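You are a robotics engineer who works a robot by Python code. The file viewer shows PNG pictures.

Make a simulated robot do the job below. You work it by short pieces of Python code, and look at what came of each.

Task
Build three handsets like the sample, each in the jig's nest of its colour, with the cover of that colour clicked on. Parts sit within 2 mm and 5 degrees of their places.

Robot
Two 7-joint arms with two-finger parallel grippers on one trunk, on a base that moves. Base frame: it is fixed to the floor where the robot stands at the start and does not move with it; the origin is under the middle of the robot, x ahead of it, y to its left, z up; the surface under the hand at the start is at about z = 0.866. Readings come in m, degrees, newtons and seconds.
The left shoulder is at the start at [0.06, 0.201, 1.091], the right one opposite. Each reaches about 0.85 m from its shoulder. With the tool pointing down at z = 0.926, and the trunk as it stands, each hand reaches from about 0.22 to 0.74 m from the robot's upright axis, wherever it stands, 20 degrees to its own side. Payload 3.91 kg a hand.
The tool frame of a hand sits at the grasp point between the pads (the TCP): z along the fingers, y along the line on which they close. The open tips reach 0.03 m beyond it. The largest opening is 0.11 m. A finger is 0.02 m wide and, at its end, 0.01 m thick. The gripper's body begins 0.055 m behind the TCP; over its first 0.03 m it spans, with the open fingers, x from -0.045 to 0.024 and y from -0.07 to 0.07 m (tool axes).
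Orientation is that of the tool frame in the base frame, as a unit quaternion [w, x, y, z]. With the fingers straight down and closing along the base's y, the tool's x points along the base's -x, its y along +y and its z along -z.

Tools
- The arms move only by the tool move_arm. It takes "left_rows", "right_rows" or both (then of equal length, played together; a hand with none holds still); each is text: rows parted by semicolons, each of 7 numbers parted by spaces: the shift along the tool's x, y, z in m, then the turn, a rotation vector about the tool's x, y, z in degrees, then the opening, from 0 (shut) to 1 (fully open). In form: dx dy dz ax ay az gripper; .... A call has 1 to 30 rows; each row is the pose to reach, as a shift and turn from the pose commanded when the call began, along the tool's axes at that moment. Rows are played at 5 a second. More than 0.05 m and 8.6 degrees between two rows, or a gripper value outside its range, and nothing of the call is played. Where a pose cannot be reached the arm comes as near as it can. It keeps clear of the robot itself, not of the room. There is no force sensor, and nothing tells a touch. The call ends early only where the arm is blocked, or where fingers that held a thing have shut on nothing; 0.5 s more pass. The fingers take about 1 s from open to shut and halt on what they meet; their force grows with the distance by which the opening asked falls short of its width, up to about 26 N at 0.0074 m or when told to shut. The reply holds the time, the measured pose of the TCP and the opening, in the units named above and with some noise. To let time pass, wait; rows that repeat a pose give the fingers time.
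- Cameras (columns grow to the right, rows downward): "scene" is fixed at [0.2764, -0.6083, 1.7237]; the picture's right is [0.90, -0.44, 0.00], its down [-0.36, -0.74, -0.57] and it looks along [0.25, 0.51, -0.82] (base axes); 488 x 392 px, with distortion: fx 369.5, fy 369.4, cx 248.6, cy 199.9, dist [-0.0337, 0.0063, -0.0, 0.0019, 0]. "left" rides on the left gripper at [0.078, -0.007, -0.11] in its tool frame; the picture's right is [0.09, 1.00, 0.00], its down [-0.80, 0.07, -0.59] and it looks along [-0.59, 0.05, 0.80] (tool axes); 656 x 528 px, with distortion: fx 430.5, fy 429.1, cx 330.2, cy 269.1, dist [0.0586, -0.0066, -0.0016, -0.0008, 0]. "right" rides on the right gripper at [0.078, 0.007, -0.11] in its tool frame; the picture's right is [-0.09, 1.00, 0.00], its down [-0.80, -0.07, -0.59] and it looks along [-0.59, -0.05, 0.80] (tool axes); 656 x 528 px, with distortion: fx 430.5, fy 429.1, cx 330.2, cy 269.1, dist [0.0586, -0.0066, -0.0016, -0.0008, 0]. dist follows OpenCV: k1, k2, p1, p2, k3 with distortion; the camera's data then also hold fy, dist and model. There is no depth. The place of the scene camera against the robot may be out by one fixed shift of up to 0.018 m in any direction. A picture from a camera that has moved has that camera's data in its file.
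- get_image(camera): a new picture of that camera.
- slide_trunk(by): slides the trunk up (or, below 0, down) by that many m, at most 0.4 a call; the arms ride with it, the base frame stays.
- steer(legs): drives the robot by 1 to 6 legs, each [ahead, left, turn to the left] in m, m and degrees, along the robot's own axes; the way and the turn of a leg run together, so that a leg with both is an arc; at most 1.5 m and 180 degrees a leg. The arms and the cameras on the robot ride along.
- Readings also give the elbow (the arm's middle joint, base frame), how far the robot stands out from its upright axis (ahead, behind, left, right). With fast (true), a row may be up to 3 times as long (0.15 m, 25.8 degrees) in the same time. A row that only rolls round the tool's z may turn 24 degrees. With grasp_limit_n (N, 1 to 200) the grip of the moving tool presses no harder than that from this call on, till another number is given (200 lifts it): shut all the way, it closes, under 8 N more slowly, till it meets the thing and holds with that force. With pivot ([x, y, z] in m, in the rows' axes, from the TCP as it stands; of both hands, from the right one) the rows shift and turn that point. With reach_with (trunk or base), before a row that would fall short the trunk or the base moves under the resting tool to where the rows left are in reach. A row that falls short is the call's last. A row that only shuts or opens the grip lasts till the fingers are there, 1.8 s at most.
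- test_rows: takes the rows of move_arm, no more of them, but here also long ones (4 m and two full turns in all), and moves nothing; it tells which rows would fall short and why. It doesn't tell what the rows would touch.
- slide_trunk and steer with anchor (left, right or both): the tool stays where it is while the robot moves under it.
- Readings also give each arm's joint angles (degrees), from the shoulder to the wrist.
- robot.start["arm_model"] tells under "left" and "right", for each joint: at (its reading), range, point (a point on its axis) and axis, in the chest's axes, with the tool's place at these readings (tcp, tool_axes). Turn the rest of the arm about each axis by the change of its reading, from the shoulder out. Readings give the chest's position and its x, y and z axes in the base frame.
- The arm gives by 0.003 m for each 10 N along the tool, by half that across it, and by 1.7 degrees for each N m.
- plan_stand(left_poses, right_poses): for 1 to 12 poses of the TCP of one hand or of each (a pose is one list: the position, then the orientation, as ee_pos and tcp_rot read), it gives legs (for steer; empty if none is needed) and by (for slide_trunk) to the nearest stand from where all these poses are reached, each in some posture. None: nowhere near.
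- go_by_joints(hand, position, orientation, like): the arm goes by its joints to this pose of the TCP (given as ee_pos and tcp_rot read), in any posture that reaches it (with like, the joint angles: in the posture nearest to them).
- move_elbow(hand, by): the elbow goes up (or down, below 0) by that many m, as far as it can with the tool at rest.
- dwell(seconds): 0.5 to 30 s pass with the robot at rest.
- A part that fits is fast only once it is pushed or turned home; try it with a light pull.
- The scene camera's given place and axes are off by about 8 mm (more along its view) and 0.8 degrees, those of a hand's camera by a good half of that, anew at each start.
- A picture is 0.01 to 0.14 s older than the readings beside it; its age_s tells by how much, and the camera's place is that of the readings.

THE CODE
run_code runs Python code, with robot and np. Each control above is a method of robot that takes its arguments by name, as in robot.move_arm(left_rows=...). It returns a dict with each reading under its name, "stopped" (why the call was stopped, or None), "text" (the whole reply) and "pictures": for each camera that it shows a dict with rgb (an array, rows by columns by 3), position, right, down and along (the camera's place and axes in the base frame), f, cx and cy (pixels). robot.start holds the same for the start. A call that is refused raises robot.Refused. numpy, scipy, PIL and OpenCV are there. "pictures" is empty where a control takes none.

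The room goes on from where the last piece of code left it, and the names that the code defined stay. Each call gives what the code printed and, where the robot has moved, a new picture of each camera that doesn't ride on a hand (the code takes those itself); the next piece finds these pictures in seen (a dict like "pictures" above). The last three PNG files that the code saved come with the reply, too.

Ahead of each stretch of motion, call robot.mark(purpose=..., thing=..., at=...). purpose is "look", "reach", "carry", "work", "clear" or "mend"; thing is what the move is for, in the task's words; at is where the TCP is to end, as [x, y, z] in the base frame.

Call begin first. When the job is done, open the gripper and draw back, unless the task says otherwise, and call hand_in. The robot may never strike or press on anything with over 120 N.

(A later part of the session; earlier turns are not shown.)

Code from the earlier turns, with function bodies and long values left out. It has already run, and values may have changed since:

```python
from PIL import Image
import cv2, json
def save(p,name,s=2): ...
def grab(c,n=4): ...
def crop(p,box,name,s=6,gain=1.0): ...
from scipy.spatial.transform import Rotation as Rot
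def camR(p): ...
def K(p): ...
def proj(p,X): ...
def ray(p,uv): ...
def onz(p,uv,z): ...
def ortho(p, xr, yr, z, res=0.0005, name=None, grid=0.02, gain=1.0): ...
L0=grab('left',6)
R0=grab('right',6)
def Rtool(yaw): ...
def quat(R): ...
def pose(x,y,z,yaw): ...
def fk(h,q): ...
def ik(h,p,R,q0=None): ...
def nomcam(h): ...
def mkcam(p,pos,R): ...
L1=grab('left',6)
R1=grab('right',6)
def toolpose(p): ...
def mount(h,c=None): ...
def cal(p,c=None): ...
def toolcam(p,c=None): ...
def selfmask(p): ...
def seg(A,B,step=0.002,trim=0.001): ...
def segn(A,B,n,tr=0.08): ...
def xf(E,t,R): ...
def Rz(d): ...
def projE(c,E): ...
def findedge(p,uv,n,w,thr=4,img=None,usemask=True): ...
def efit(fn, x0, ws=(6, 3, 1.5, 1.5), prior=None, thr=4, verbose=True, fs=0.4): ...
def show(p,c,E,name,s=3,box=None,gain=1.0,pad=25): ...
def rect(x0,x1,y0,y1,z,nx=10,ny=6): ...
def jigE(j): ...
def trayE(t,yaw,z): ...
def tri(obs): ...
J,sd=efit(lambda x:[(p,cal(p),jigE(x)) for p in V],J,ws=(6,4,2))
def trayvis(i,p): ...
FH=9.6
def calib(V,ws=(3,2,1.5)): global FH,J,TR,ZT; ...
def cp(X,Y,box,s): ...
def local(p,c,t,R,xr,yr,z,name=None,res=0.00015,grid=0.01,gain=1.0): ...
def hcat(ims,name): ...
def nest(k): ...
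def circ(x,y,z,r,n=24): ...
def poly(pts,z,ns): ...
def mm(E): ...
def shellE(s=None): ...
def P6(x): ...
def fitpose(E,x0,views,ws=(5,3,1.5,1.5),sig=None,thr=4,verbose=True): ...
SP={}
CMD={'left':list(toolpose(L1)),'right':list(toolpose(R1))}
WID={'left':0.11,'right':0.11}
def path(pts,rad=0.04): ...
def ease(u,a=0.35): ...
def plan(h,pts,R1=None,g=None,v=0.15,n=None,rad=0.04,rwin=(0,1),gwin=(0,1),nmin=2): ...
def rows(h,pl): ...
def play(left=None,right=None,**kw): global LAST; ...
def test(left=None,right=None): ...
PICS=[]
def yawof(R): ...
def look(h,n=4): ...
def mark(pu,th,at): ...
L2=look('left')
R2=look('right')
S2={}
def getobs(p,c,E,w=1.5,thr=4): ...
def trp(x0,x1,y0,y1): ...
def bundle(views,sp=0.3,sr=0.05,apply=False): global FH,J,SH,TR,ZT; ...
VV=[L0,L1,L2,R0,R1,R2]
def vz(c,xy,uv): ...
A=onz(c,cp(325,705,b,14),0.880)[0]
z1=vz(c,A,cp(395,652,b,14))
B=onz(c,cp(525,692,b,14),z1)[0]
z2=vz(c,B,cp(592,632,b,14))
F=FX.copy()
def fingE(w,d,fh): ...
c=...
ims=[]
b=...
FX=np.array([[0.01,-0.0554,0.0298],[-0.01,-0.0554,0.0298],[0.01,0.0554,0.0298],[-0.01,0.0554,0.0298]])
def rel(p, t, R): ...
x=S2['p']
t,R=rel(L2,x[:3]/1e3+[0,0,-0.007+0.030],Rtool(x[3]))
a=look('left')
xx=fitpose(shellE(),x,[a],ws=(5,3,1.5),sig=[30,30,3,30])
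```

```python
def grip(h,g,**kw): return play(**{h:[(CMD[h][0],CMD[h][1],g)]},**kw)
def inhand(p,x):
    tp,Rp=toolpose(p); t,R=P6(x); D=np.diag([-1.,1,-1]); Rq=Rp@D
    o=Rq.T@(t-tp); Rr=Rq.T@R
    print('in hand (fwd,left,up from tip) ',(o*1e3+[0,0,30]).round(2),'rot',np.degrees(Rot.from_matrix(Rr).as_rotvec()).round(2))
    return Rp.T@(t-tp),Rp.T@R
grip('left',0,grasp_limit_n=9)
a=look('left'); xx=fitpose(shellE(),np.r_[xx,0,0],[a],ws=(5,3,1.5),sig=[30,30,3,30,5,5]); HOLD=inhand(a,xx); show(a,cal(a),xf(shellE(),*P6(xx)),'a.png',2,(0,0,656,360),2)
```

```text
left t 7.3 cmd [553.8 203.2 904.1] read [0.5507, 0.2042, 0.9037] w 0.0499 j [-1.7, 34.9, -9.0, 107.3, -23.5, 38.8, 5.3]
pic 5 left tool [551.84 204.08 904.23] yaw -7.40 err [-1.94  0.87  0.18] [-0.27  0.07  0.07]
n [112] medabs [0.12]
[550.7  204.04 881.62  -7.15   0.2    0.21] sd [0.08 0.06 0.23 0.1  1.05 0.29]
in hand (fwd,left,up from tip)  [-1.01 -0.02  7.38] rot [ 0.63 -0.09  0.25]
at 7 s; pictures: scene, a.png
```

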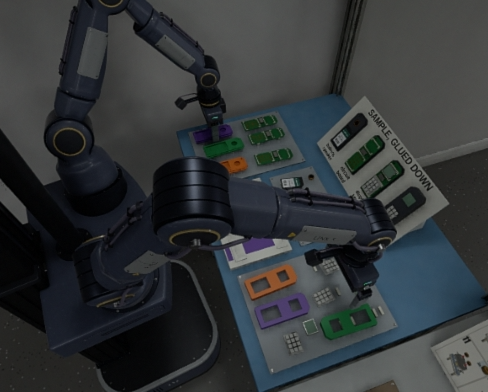

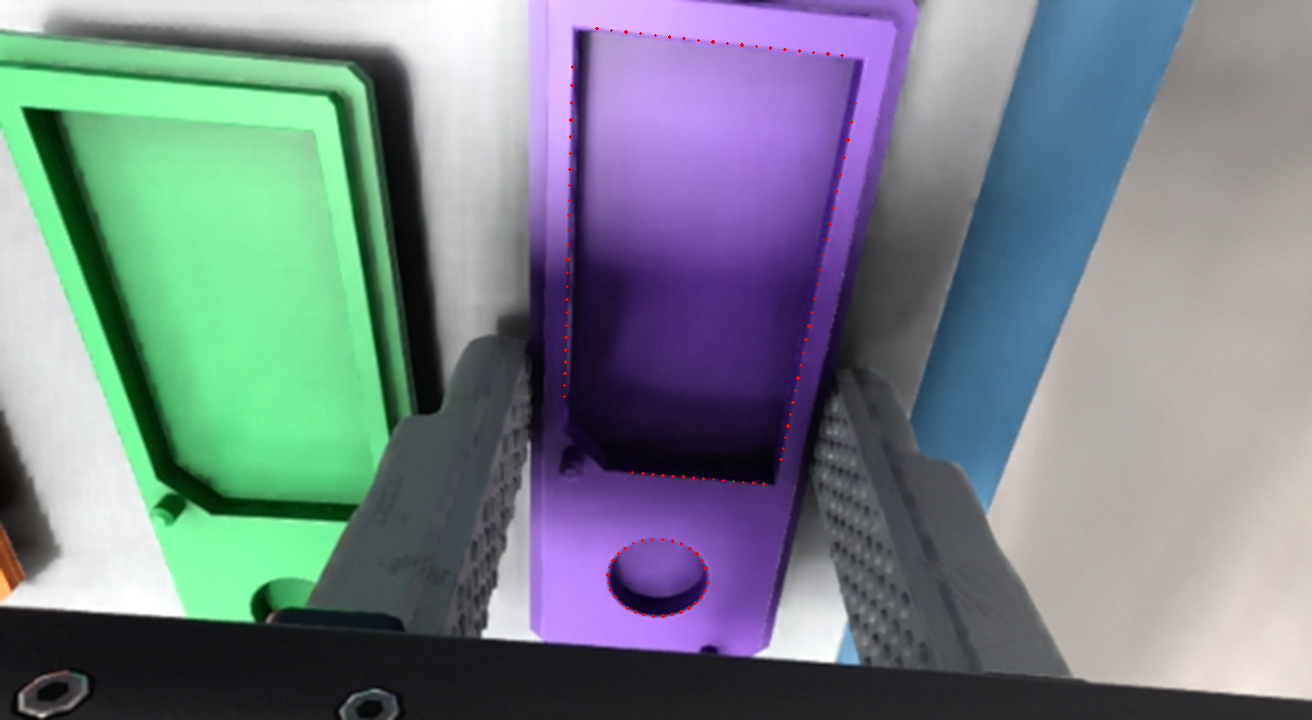

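```python
def OFF(h):
    ps=[p for p in PICS if p['h']==h and not p.get('touch')][-5:]
    return np.mean([toolpose(p)[0]-p['cmd'][0] for p in ps],0)
def arc(h,tgt,zc,R=None,g=None,v=0.16,**kw):
    p0=CMD[h][0]; t=np.array(tgt)-OFF(h); pts=[]
    if zc>p0[2]+0.002: pts.append([p0[0],p0[1],zc])
    if zc>t[2]+0.002: pts.append([t[0],t[1],zc])
    kw.setdefault('rwin',(0.2,0.85)); kw.setdefault('gwin',(0.3,0.7)); kw.setdefault('rad',0.05)
    return plan(h,pts+[t],R,g,v=v,**kw)
t,R=nest(-1); tgt=t+[0,0,0.030+0.011]
pl=arc('left',tgt,0.955,Rtool(J[3])); print(len(pl))
mark('carry','purple back shell',t+[0,0,0.03])
play(left=pl)
a=look('left'); save(a,'a.png')
```

```text
16
left t 10.7 cmd [ 506.  -213.8  914.1] read [0.5024, -0.212, 0.9139] w 0.0499 j [-47.5, 63.5, -0.8, 79.8, -16.0, 52.5, 51.2]
pic 6 left tool [ 502.14 -211.2   915.18] yaw -7.45 err [-3.84  2.58  1.13] [-0.23  0.1  -0.18]
at 11 s; pictures: scene, a.png
```

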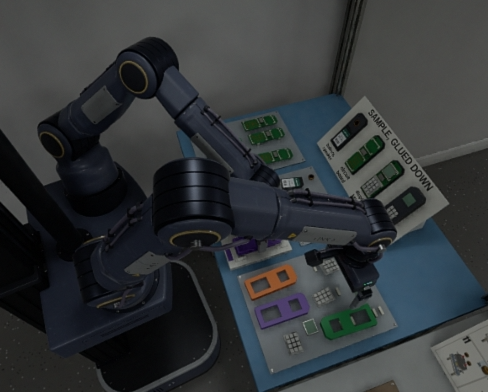

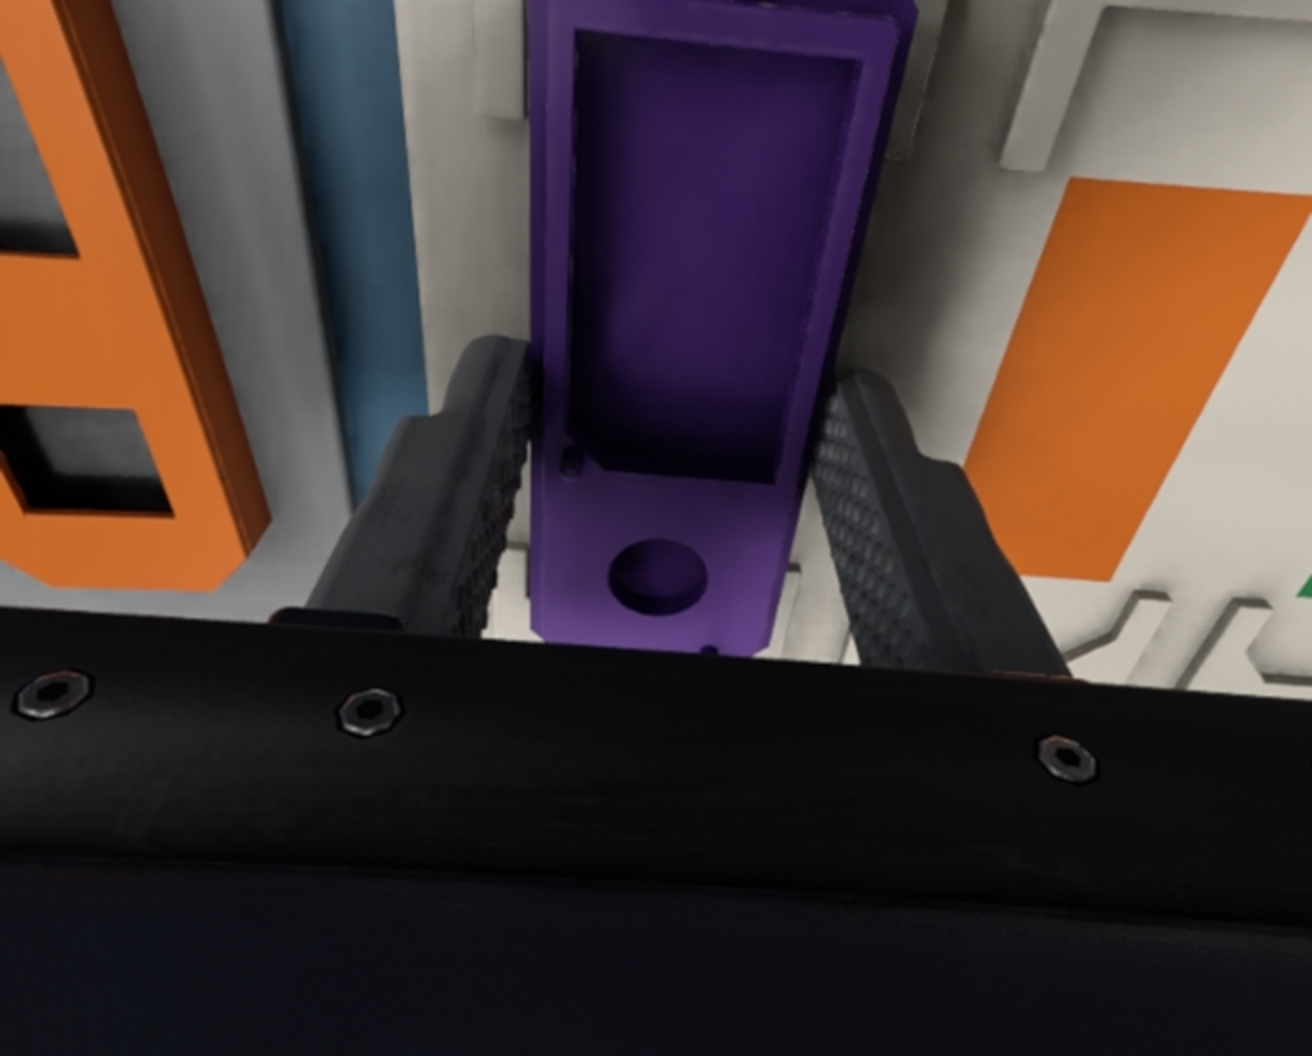

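```python
def held(p,HOLD):
    tp,Rp=toolpose(p); t=tp+Rp@HOLD[0]; R=Rp@HOLD[1]; return X6(t,R)
def X6(t,R):
    yw=np.degrees(np.arctan2(R[1,0]-R[0,1],R[0,0]+R[1,1])); rv=np.degrees(Rot.from_matrix(Rz(yw).T@R).as_rotvec()); return np.r_[t*1e3,yw,rv[:2]]
xs=fitpose(shellE(),held(a,HOLD),[a],ws=(3,1.5,1.5),sig=[30,30,3,30,5,5]); HOLD=inhand(a,xs)
PATCH=mm(rect(-39.9,39.9,-19.9,19.9,0,30,16))
t,R=nest(0); xo=fitpose(PATCH,np.r_[t*1e3,J[3]],[a],ws=(8,4,2,1.5))
hcat([local(a,cal(a),*P6(xo),(-0.075,0.075),(-0.125,0.065),0.003,res=0.00015,grid=0.01,gain=1.3)],'a.png')
ims=[]
for p,k in ((R0,-1),(L0,1),(L1,1)):
    t,R=nest(k); Ej=np.vstack([xf(PATCH,np.array([0,0.08*(i-k),0]),np.eye(3)) for i in(-1,0,1)])
    x=fitpose(Ej,np.r_[t*1e3,J[3]],[p],ws=(2,1.5)); ims.append(local(p,cal(p),*P6(x),(-0.075,0.075),(-0.037,0.037),0.003,res=0.00013,grid=0.005))
hcat(ims,'b.png')
```

```text
n [112] medabs [0.14]
[ 501.41 -211.18  892.23   -7.19   -0.19    0.07] sd [0.08 0.06 0.24 0.1  1.03 0.3 ]
in hand (fwd,left,up from tip)  [-0.7   0.02  7.04] rot [0.05 0.   0.26]
n [63] medabs [0.08]
[ 512.16 -133.36  873.51   -7.36] sd [0.15 0.27 0.44 0.18]
n [178] medabs [0.08]
[ 503.44 -211.91  873.02   -7.27] sd [0.23 0.18 0.38 0.1 ]
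n [194] medabs [0.08]
[522.79 -54.25 873.27  -7.25] sd [0.19 0.17 0.36 0.1 ]
n [94] medabs [0.07]
[523.77 -54.83 873.12  -7.25] sd [0.23 0.18 0.68 0.1 ]
at 11 s; pictures: a.png, b.png
```

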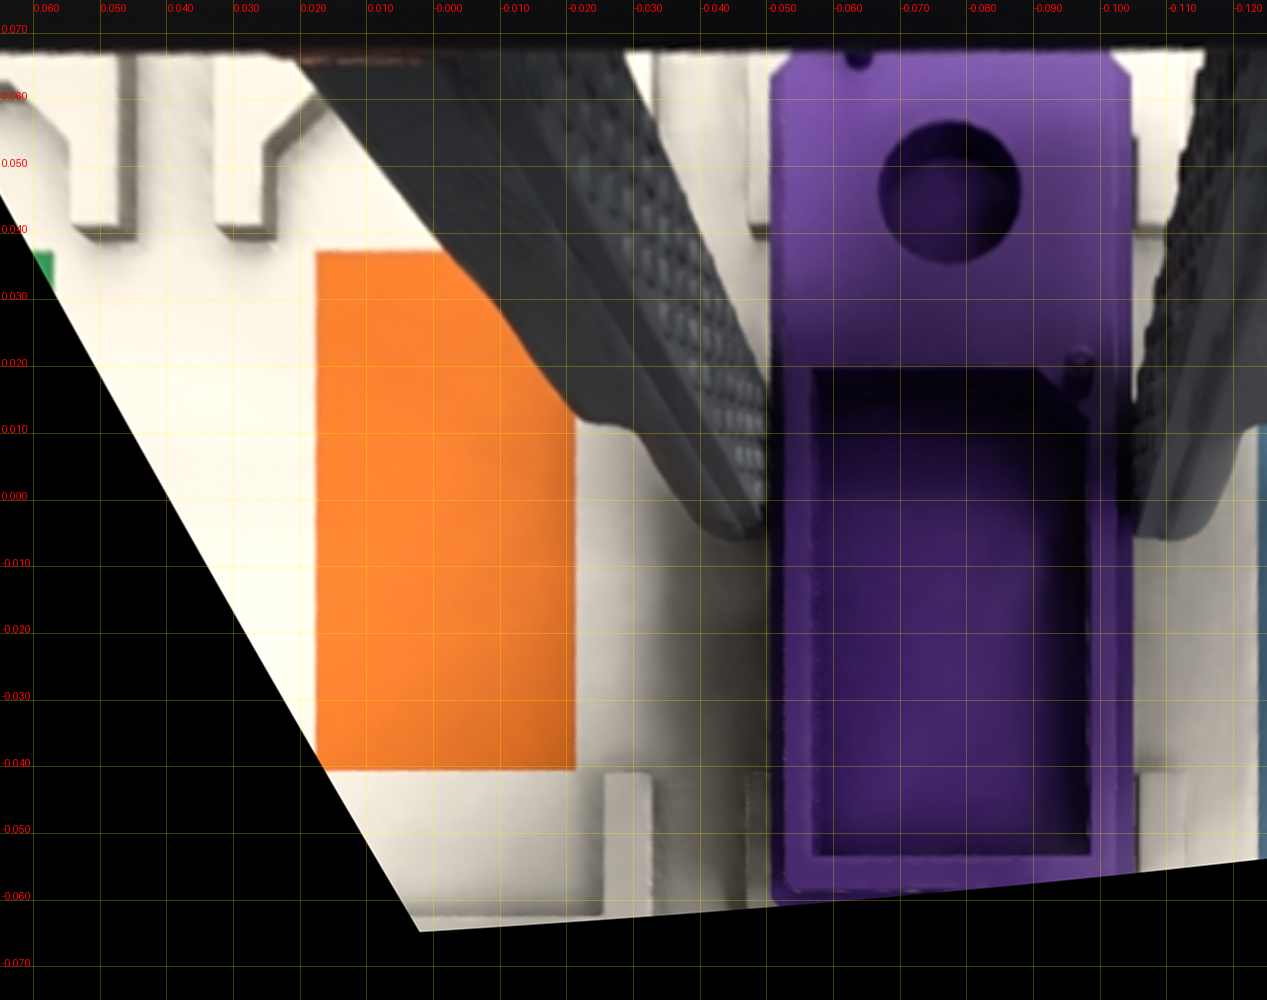

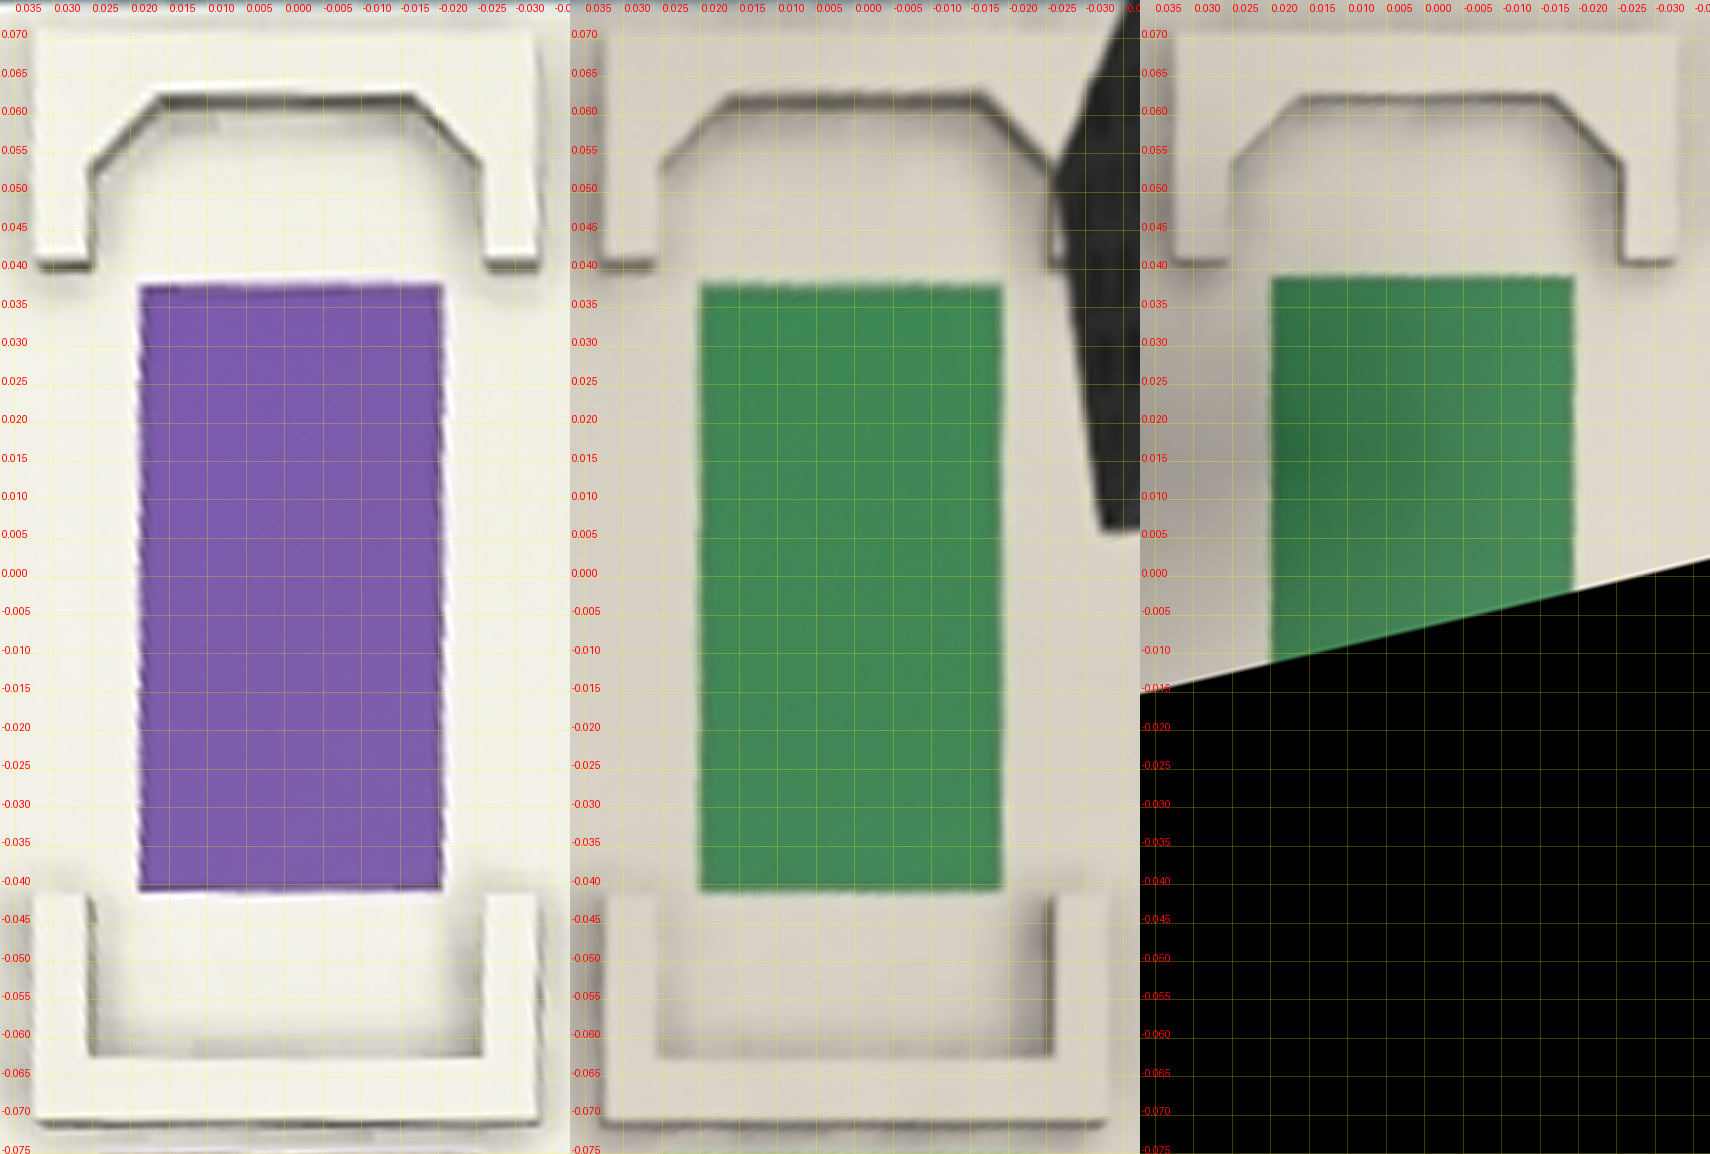

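```python
def aim(p,xs,xt):
    # command pose that takes the held part from pose xs to xt, both as measured in picture p
    ts,Rs=P6(xs); tt,Rt=P6(xt); tp,Rp=toolpose(p); D=Rt@Rs.T
    return rel(p,tt+D@(tp-ts),D@Rp)
def shift(x,d): 
    t,R=P6(x); y=np.array(x,float); y[:3]+=R@np.array(d,float); return y
def lower(h,t,R,n=3,**kw):
    p0=CMD[h][0]; zmid=p0[2]+(t[2]-p0[2])*0.25
    return play(**{h:plan(h,[[t[0],t[1],zmid],t],R,n=n,rwin=(0,0.5),rad=abs(t[2]-p0[2])*0.25)},**kw)
t,R=aim(a,xs[:4],shift(xo,[0,-80,7+4.5])); print(t*1e3-CMD['left'][0]*1e3)
lower('left',t,R,2)
a=look('left')
xs=fitpose(shellE(),held(a,HOLD),[a],ws=(3,1.5,1.5),sig=[30,30,3,30,5,5]); inhand(a,xs)
xo=fitpose(PATCH,xo,[a],ws=(8,4,2,1.5))
def diff(xs,xt,nm='offset'):
    ts,Rs=P6(xs); tt,Rt=P6(xt); d=Rt.T@(ts-tt)*1e3; r=np.degrees(Rot.from_matrix(Rt.T@Rs).as_rotvec()); print(nm,d.round(2),'rot',r.round(2)); return d,r
diff(xs,shift(xo,[0,-80,7]))
```

```text
[ 0.50784579 -1.52093571 -7.21544876]
left t 11.5 cmd [ 506.5 -215.3  906.8] read [0.5037, -0.2127, 0.9077] w 0.0499 j [-47.4, 64.5, -0.9, 79.3, -16.0, 51.9, 51.2]
pic 7 left tool [ 504.12 -212.84  908.94] yaw -7.42 err [-2.37  2.45  2.09] [-0.23  0.06  0.02]
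n [113] medabs [0.15]
[ 503.38 -212.81  885.97   -7.17   -0.2    -0.1 ] sd [0.08 0.06 0.24 0.1  1.04 0.3 ]
in hand (fwd,left,up from tip)  [-0.72  0.03  7.04] rot [ 0.03 -0.12  0.25]
n [57] medabs [0.07]
[ 512.83 -133.11  874.2    -7.28] sd [0.15 0.27 0.41 0.2 ]
offset [ 0.73 -0.26  4.77] rot [-0.2  -0.1   0.11]
at 12 s; pictures: scene
```

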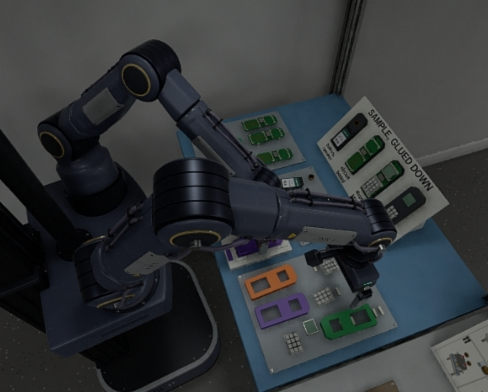

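```python
def meas_shell(k,ref):
    global a,xs,xo,xt
    a=look('left')
    xs=fitpose(shellE(),held(a,HOLD),[a],ws=(3,1.5,1.5),sig=[30,30,3,30,5,5],verbose=False); inhand(a,xs)
    t,R=nest(ref); xo=fitpose(PATCH,np.r_[t*1e3,J[3]],[a],ws=(8,4,2,1.5),sig=[30,30,30,0.2])
    xt=shift(xo,[0,80*(k-ref),7]); return diff(xs,xt)
meas_shell(-1,0)
t,R=aim(a,xs[:4],shift(xt,[0,0,0.5]))
lower('left',t,R,3)
meas_shell(-1,0); crop(a,(150,0,656,350),'a.png',3,1.5)
```

```text
pic 8 left tool [ 504.12 -212.84  908.94] yaw -7.42 err [-2.37  2.45  2.09] [-0.23  0.06  0.02]
in hand (fwd,left,up from tip)  [-0.73  0.03  7.07] rot [ 0.04 -0.08  0.26]
n [57] medabs [0.08]
[ 512.83 -133.11  874.2    -7.28] sd [0.14 0.25 0.39 0.14]
offset [ 0.72 -0.26  4.8 ] rot [-0.19 -0.05  0.12]
left t 12.4 cmd [ 505.8 -214.9  902.5] read [0.5022, -0.2136, 0.9039] w 0.0499 j [-47.4, 64.9, -0.9, 79.3, -16.0, 51.6, 51.2]
pic 9 left tool [ 502.82 -214.81  904.43] yaw -7.44 err [-2.99  0.14  1.89] [-0.3   0.21  0.11]
in hand (fwd,left,up from tip)  [-0.7   0.03  7.06] rot [0.   0.13 0.24]
n [55] medabs [0.07]
[ 512.28 -134.81  872.58   -7.29] sd [0.14 0.24 0.37 0.14]
offset [-0.   -0.65  1.91] rot [-0.32  0.3   0.09]
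at 12 s; pictures: scene, a.png
```

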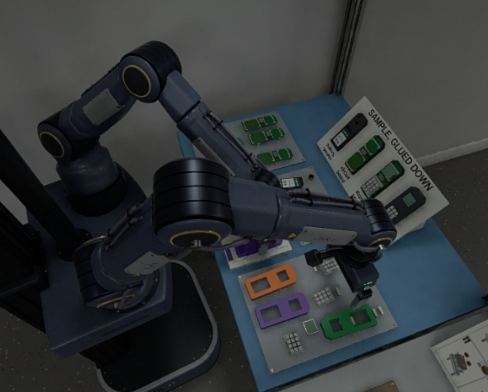

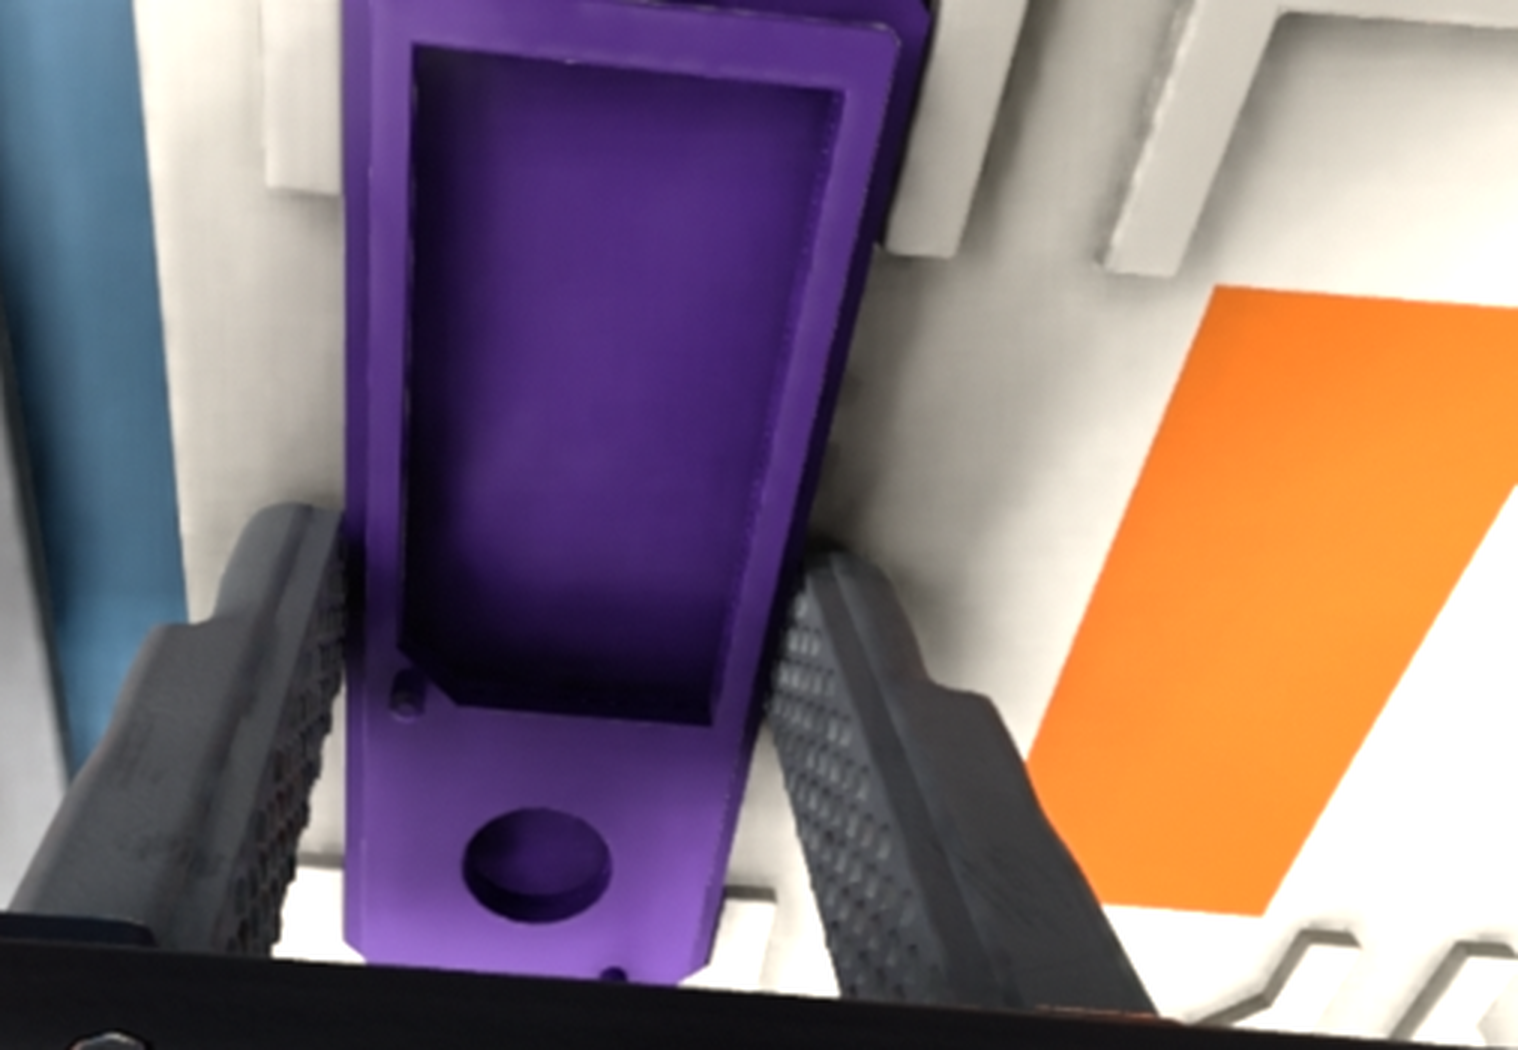

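```python
NW=np.array([62.7,25.7,32.8,41.0,3.0,9.4])
def nestE(w=None):
    L,Wi,Wo,e,z,ch=NW if w is None else w; E=[]
    for s in(-1,1):
        E+=[segn((-L,s*Wi,z),(-e,s*Wi,z),10),segn((-L-5,s*Wo,z),(-e,s*Wo,z),10),segn((-e,s*Wi,z),(-e,s*Wo,z),6,0.2),
            segn((e,s*Wi,z),(e,s*Wo,z),6,0.2),segn((e,s*Wi,0),(e,s*Wo,0),6,0.2),segn((e,s*Wi,z),(L-ch,s*Wi,z),6),segn((e,s*Wo,z),(L+5,s*Wo,z),8),segn((L-ch,s*Wi,z),(L,s*(Wi-ch),z),6)]
    E+=[segn((-L,-Wi,z),(-L,Wi,z),16),segn((L,-Wi+ch,z),(L,Wi-ch,z),10)]
    return np.vstack([mm(np.vstack(E)),PATCH])
def jigAll(w=None): return np.vstack([xf(nestE(w),np.array([0,0.08*k,0]),np.eye(3)) for k in(-1,0,1)])
def boxpts(x,hl,hw,z0,z1):
    t,R=P6(x); return np.array([[a,b,c] for a in(-hl,hl) for b in(-hw,hw) for c in(z0,z1)])/1e3@R.T+t
def unocc(c,E,boxes,m=2.5):
    uv=proj(c,E[:,:3]); ok=np.ones(len(E),bool)
    for B in boxes:
        hull=cv2.convexHull(proj(c,B).astype(np.float32))
        ok&=np.array([cv2.pointPolygonTest(hull,(float(u),float(v)),True)<-m for u,v in uv])
    return ok
def fitjig(p,boxes,x0=None,tilt=0.15,verbose=True):
    x0=np.r_[J[:4],0,0] if x0 is None else x0; c=cal(p)
    Ep=np.vstack([xf(PATCH,np.array([0,0.08*k,0]),np.eye(3)) for k in(-1,0,1)]); E=jigAll()
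    ok=unocc(c,xf(E,*P6(x0)),boxes,5)
    x=fitpose(E[ok],x0,[p],ws=(6,4,2),sig=[5,5,2,0.2,0.05,0.05],verbose=False)
    ok=unocc(c,xf(E,*P6(x)),boxes); x[4:]=0
    return fitpose(E[ok],x,[p],ws=(2,1.5,1.2),sig=[5,5,5,1,tilt*3,tilt*3],verbose=verbose)
for p in (PICS[6],PICS[7],PICS[9]):
    x1=fitpose(shellE(),held(p,HOLD),[p],ws=(3,1.5,1.5),sig=[30,30,3,30,5,5],verbose=False)
    xj=fitjig(p,[boxpts(x1,62,25,-7,0)]); diff(x1,shift(xj,[0,-80,7]))
show(p,cal(p),xf(jigAll(),*P6(xj)),'a.png',3,(150,0,656,350),1.3)
local(p,cal(p),*P6(shift(xj,[0,-80,0])),(-0.068,0.065),(-0.04,0.04),0.003,'b.png',res=0.0001,grid=0.005,gain=1.6)
```

```text
n [172] medabs [0.22]
[ 512.32 -133.29  873.4    -7.37    0.08   -0.06] sd [0.09 0.09 0.18 0.05 0.19 0.17]
offset [-0.81  1.38 11.93] rot [-0.27  0.11  0.18]
n [168] medabs [0.2]
[ 512.8  -133.26  874.52   -7.36   -0.15   -0.13] sd [0.09 0.09 0.15 0.05 0.12 0.14]
offset [ 0.88 -0.13  4.24] rot [-0.05  0.03  0.2 ]
n [166] medabs [0.24]
[ 512.33 -134.93  872.86   -7.39   -0.27   -0.13] sd [0.09 0.1  0.16 0.06 0.12 0.14]
offset [ 0.09 -0.57  1.26] rot [-0.05  0.43  0.19]
at 12 s; pictures: a.png, b.png
```

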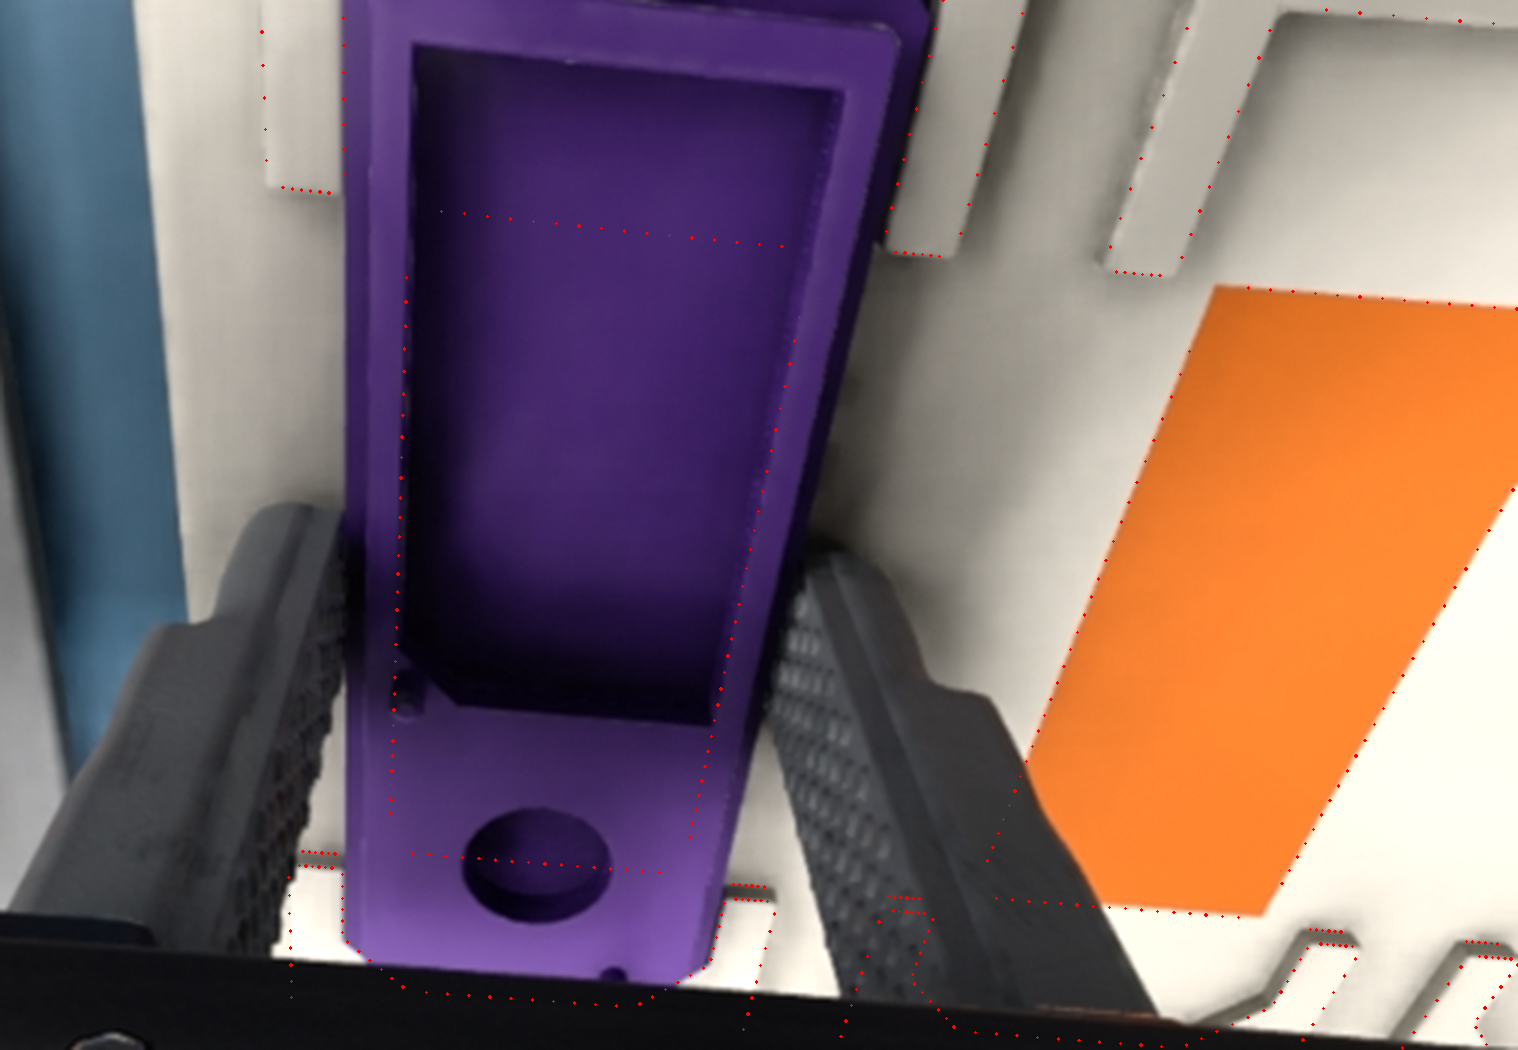

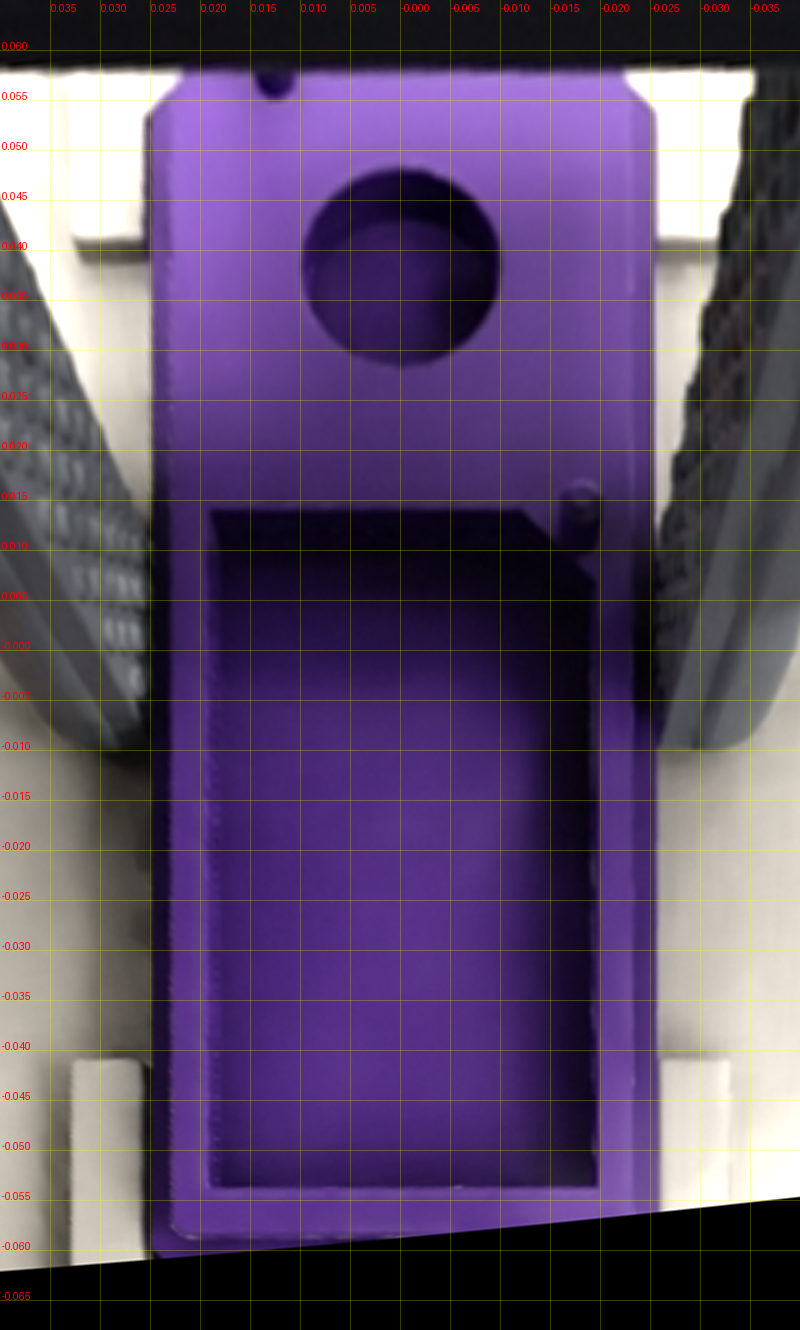

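```python
mark('clear','purple back shell',CMD['left'][0]+[0,0,0.04])
grip('left',0.061)
a=look('left')
xs=fitpose(shellE(),held(a,HOLD),[a],ws=(4,2,1.5,1.5),sig=[30,30,3,30,5,5]); inhand(a,xs)
xj=fitjig(a,[boxpts(xs,62,25,-7,0)]); diff(xs,shift(xj,[0,-80,7]))
```

```text
left t 13.2 cmd [ 505.8 -214.9  902.5] read [0.5014, -0.2143, 0.9043] w 0.0607 j [-47.5, 65.0, -0.9, 79.1, -16.0, 51.8, 51.3]
pic 10 left tool [ 502.35 -214.95  904.43] yaw -7.42 err [-3.47 -0.01  1.89] [0.03 0.2  0.13]
n [114] medabs [0.13]
[ 501.8  -214.13  881.65   -7.17   -0.05    0.21] sd [0.08 0.06 0.23 0.1  1.02 0.29]
in hand (fwd,left,up from tip)  [-0.57  0.75  7.22] rot [-0.06  0.01  0.25]
n [166] medabs [0.24]
[ 512.   -134.26  873.4    -7.29   -0.04   -0.08] sd [0.08 0.08 0.13 0.06 0.09 0.13]
offset [ 0.03 -0.52  1.19] rot [-0.01  0.3   0.12]
at 13 s; pictures: scene
```

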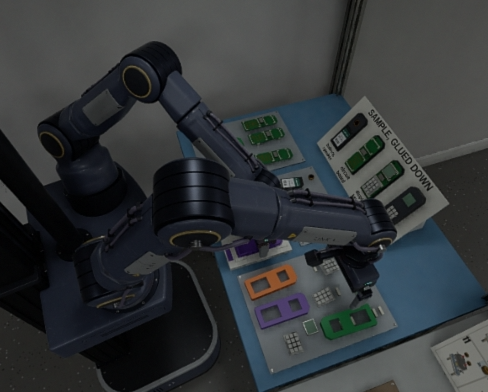

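```python
SHH=8.1
x=SP['o']; tgt=x[:3]/1e3+[0,0,0.023+0.016]
mark('reach','orange back shell',tgt-[0,0,0.016])
play(left=arc('left',tgt,0.95,Rtool(x[3])))
a=look('left'); x=fitpose(shellE(),x,[a],ws=(8,4,2,1.5),sig=[30,30,2,30]); inhand(a,x)
show(a,cal(a),xf(shellE(),*P6(x)),'a.png',2,(0,0,656,360),1.6)
```

```text
left t 15.7 cmd [534.9  54.  918.5] read [0.5333, 0.0556, 0.9195] w 0.0607 j [-21.9, 39.7, -6.5, 108.7, -23.8, 40.2, 29.1]
pic 11 left tool [532.54  55.23 919.72] yaw -7.04 err [-2.33  1.24  1.24] [0.06 0.06 0.16]
n [112] medabs [0.14]
[531.18  55.05 882.27  -7.3 ] sd [0.08 0.06 0.19 0.1 ]
in hand (fwd,left,up from tip)  [-1.29 -0.38 -7.45] rot [-0.05 -0.06 -0.26]
at 16 s; pictures: scene, a.png
```

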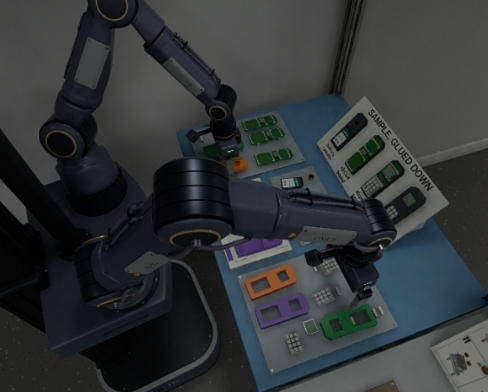

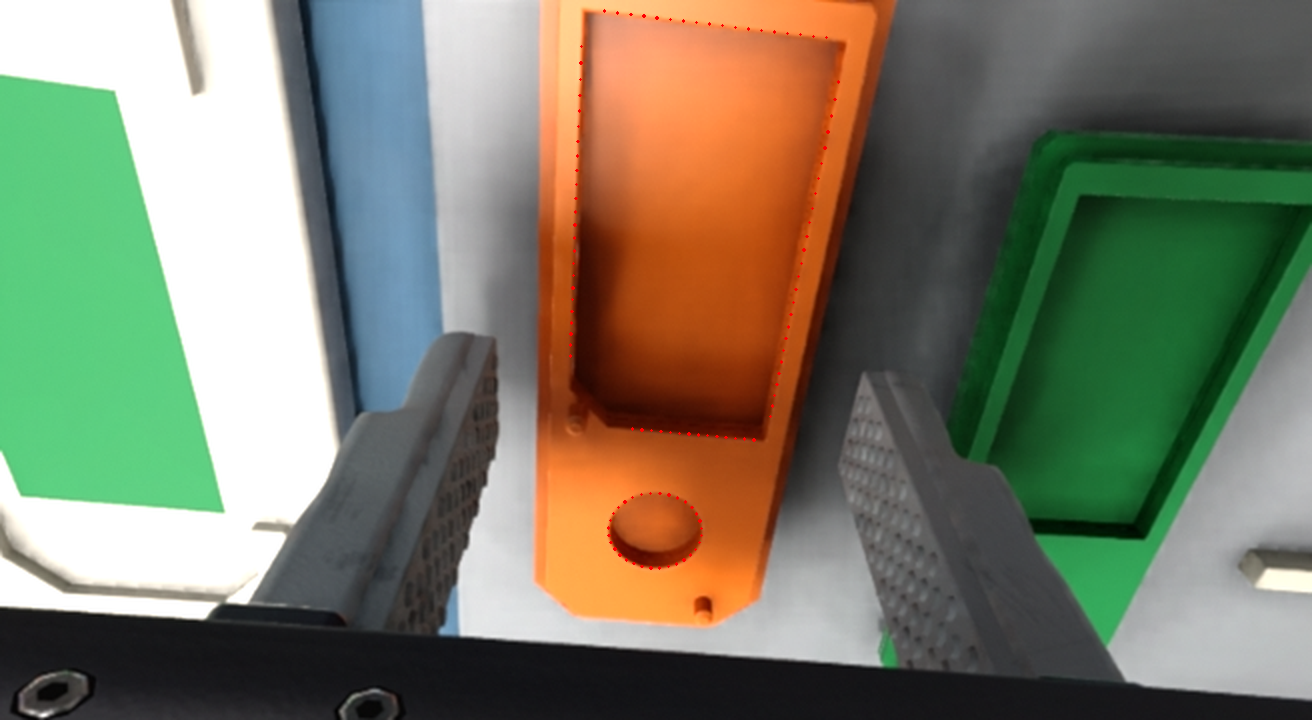

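```python
def take(h,p,t,R,n=3,F=9):
    t,R=rel(p,t,R); p0=CMD[h][0]; ax=R[:,2]; d=(t-p0)@ax
    pl=plan(h,[t-ax*d*0.7,t],R,n=n,rwin=(0,0.5),rad=abs(d)*0.3)
    play(**{h:pl}); return grip(h,0,grasp_limit_n=F)
take('left',a,x[:3]/1e3+[0,0,0.023],Rtool(x[3]))
a=look('left'); xs=fitpose(shellE(),np.r_[x,0,0],[a],ws=(6,3,1.5),sig=[30,30,3,30,5,5]); HOLD=inhand(a,xs)
assert abs(WID['left']-0.05)<0.001
t,R=nest(0); mark('carry','orange back shell',t+[0,0,0.031])
play(left=arc('left',t+[0,0,0.031+0.007],0.945,Rtool(J[3]),v=0.11))
def nx(k,dz=0): t,R=nest(k); return np.r_[t*1e3+[0,0,dz],J[3]]
PLACED=[boxpts(nx(-1,8),62,25,-7,0)]
LOG=[]
def meas_shell(k):
    global a,xs,xj,xt
    a=look('left'); xs=fitpose(shellE(),held(a,HOLD),[a],ws=(4,2,1.5,1.5),sig=[30,30,3,30,5,5]); inhand(a,xs)
    xj=fitjig(a,[boxpts(xs,62,25,-8,0)]+PLACED); xt=shift(xj,[0,80*k,SHH]); trueerr(a,xj); return diff(xs,xt)
def trueerr(p,xj):
    tj,Rj_=P6(xj); t0,R0_=P6(J[:4]); tp=R0_@Rj_.T@(toolpose(p)[0]-tj)+t0; e=(tp-p['cmd'][0])*1e3; LOG.append((p['h'],len(PICS)-1,e)); print('true-cmd',e.round(2))
meas_shell(0); show(a,cal(a),xf(jigAll(),*P6(xj)),'a.png',2,(0,0,656,350),1.3)
```

```text
left t 16.6 cmd [533.5  53.8 904. ] read [0.5304, 0.055, 0.9049] w 0.0607 j [-21.8, 41.6, -6.9, 109.3, -24.5, 37.8, 29.4]
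left t 18.0 cmd [533.5  53.8 904. ] read [0.5306, 0.0555, 0.9059] w 0.0498 j [-21.9, 41.5, -7.0, 109.4, -24.6, 37.6, 29.5]
pic 12 left tool [530.6   54.53 906.69] yaw -7.47 err [-2.91  0.72  2.66] [ 0.16 -0.09 -0.01]
n [110] medabs [0.15]
[531.53  54.43 882.75  -7.38   0.4    0.01] sd [0.09 0.06 0.24 0.11 1.04 0.29]
in hand (fwd,left,up from tip)  [ 0.88 -0.02  6.06] rot [0.27 0.14 0.1 ]
left t 20.5 cmd [ 515.7 -134.3  909.2] read [0.5129, -0.1355, 0.91] w 0.0497 j [-41.5, 56.4, -2.4, 91.8, -18.6, 46.6, 47.0]
pic 13 left tool [ 513.15 -134.95  911.98] yaw -7.55 err [-2.6  -0.63  2.75] [ 0.22 -0.06 -0.28]
n [111] medabs [0.11]
[ 514.25 -134.97  887.8    -7.39    0.12    0.11] sd [0.09 0.06 0.25 0.11 1.01 0.3 ]
in hand (fwd,left,up from tip)  [1.08 0.03 5.83] rot [-0.11  0.14  0.16]
n [173] medabs [0.18]
[ 513.1  -134.01  874.57   -7.33   -0.07   -0.04] sd [0.08 0.07 0.14 0.05 0.08 0.12]
true-cmd [-2.74 -0.08  1.36]
offset [ 1.27 -0.82  5.13] rot [ 0.2   0.15 -0.06]
at 21 s; pictures: scene, a.png
```

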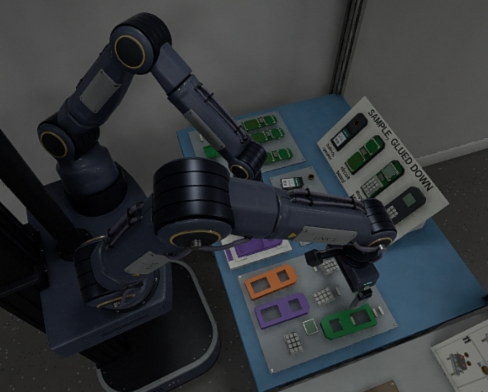

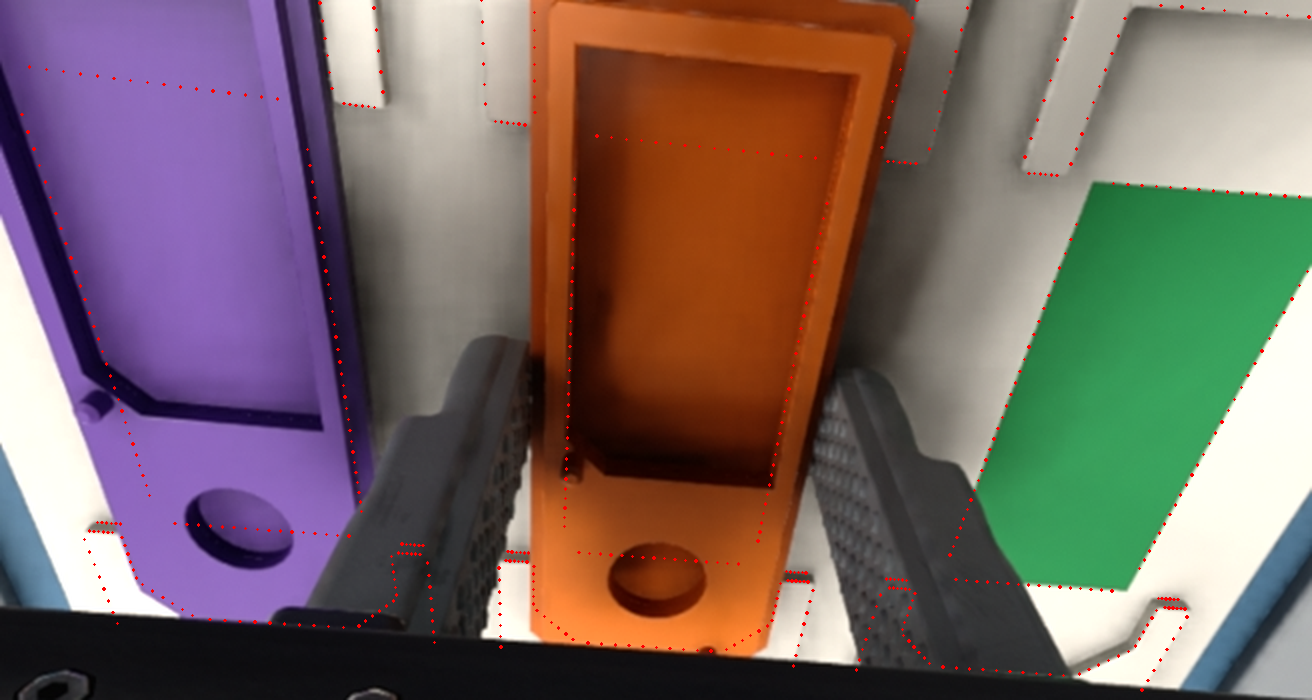

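```python
t,R=aim(a,xs[:4],shift(xt,[0,0,0.2])[:4])
lower('left',t,R,4)
meas_shell(0); crop(a,(150,0,656,350),'a.png',2,1.5)
```

```text
left t 21.5 cmd [ 514.6 -133.4  904.3] read [0.5114, -0.1336, 0.9071] w 0.0498 j [-41.5, 56.6, -2.7, 92.2, -18.7, 45.7, 47.3]
pic 14 left tool [ 510.97 -135.13  906.65] yaw -7.12 err [-3.62 -1.78  2.37] [ 0.08 -0.12  0.1 ]
n [110] medabs [0.15]
[ 511.95 -135.21  882.58   -7.08    0.05   -1.52] sd [0.09 0.06 0.25 0.12 1.09 0.33]
in hand (fwd,left,up from tip)  [0.94 0.01 5.92] rot [-0.04 -1.42  0.04]
n [75] medabs [0.16]
[ 511.53 -132.56  873.04   -7.22   -0.1     0.12] sd [0.11 0.13 0.25 0.07 0.16 0.19]
true-cmd [-2.29 -2.68  2.5 ]
offset [ 0.74 -2.58  1.43] rot [ 0.15 -1.64  0.14]
at 21 s; pictures: scene, a.png
```

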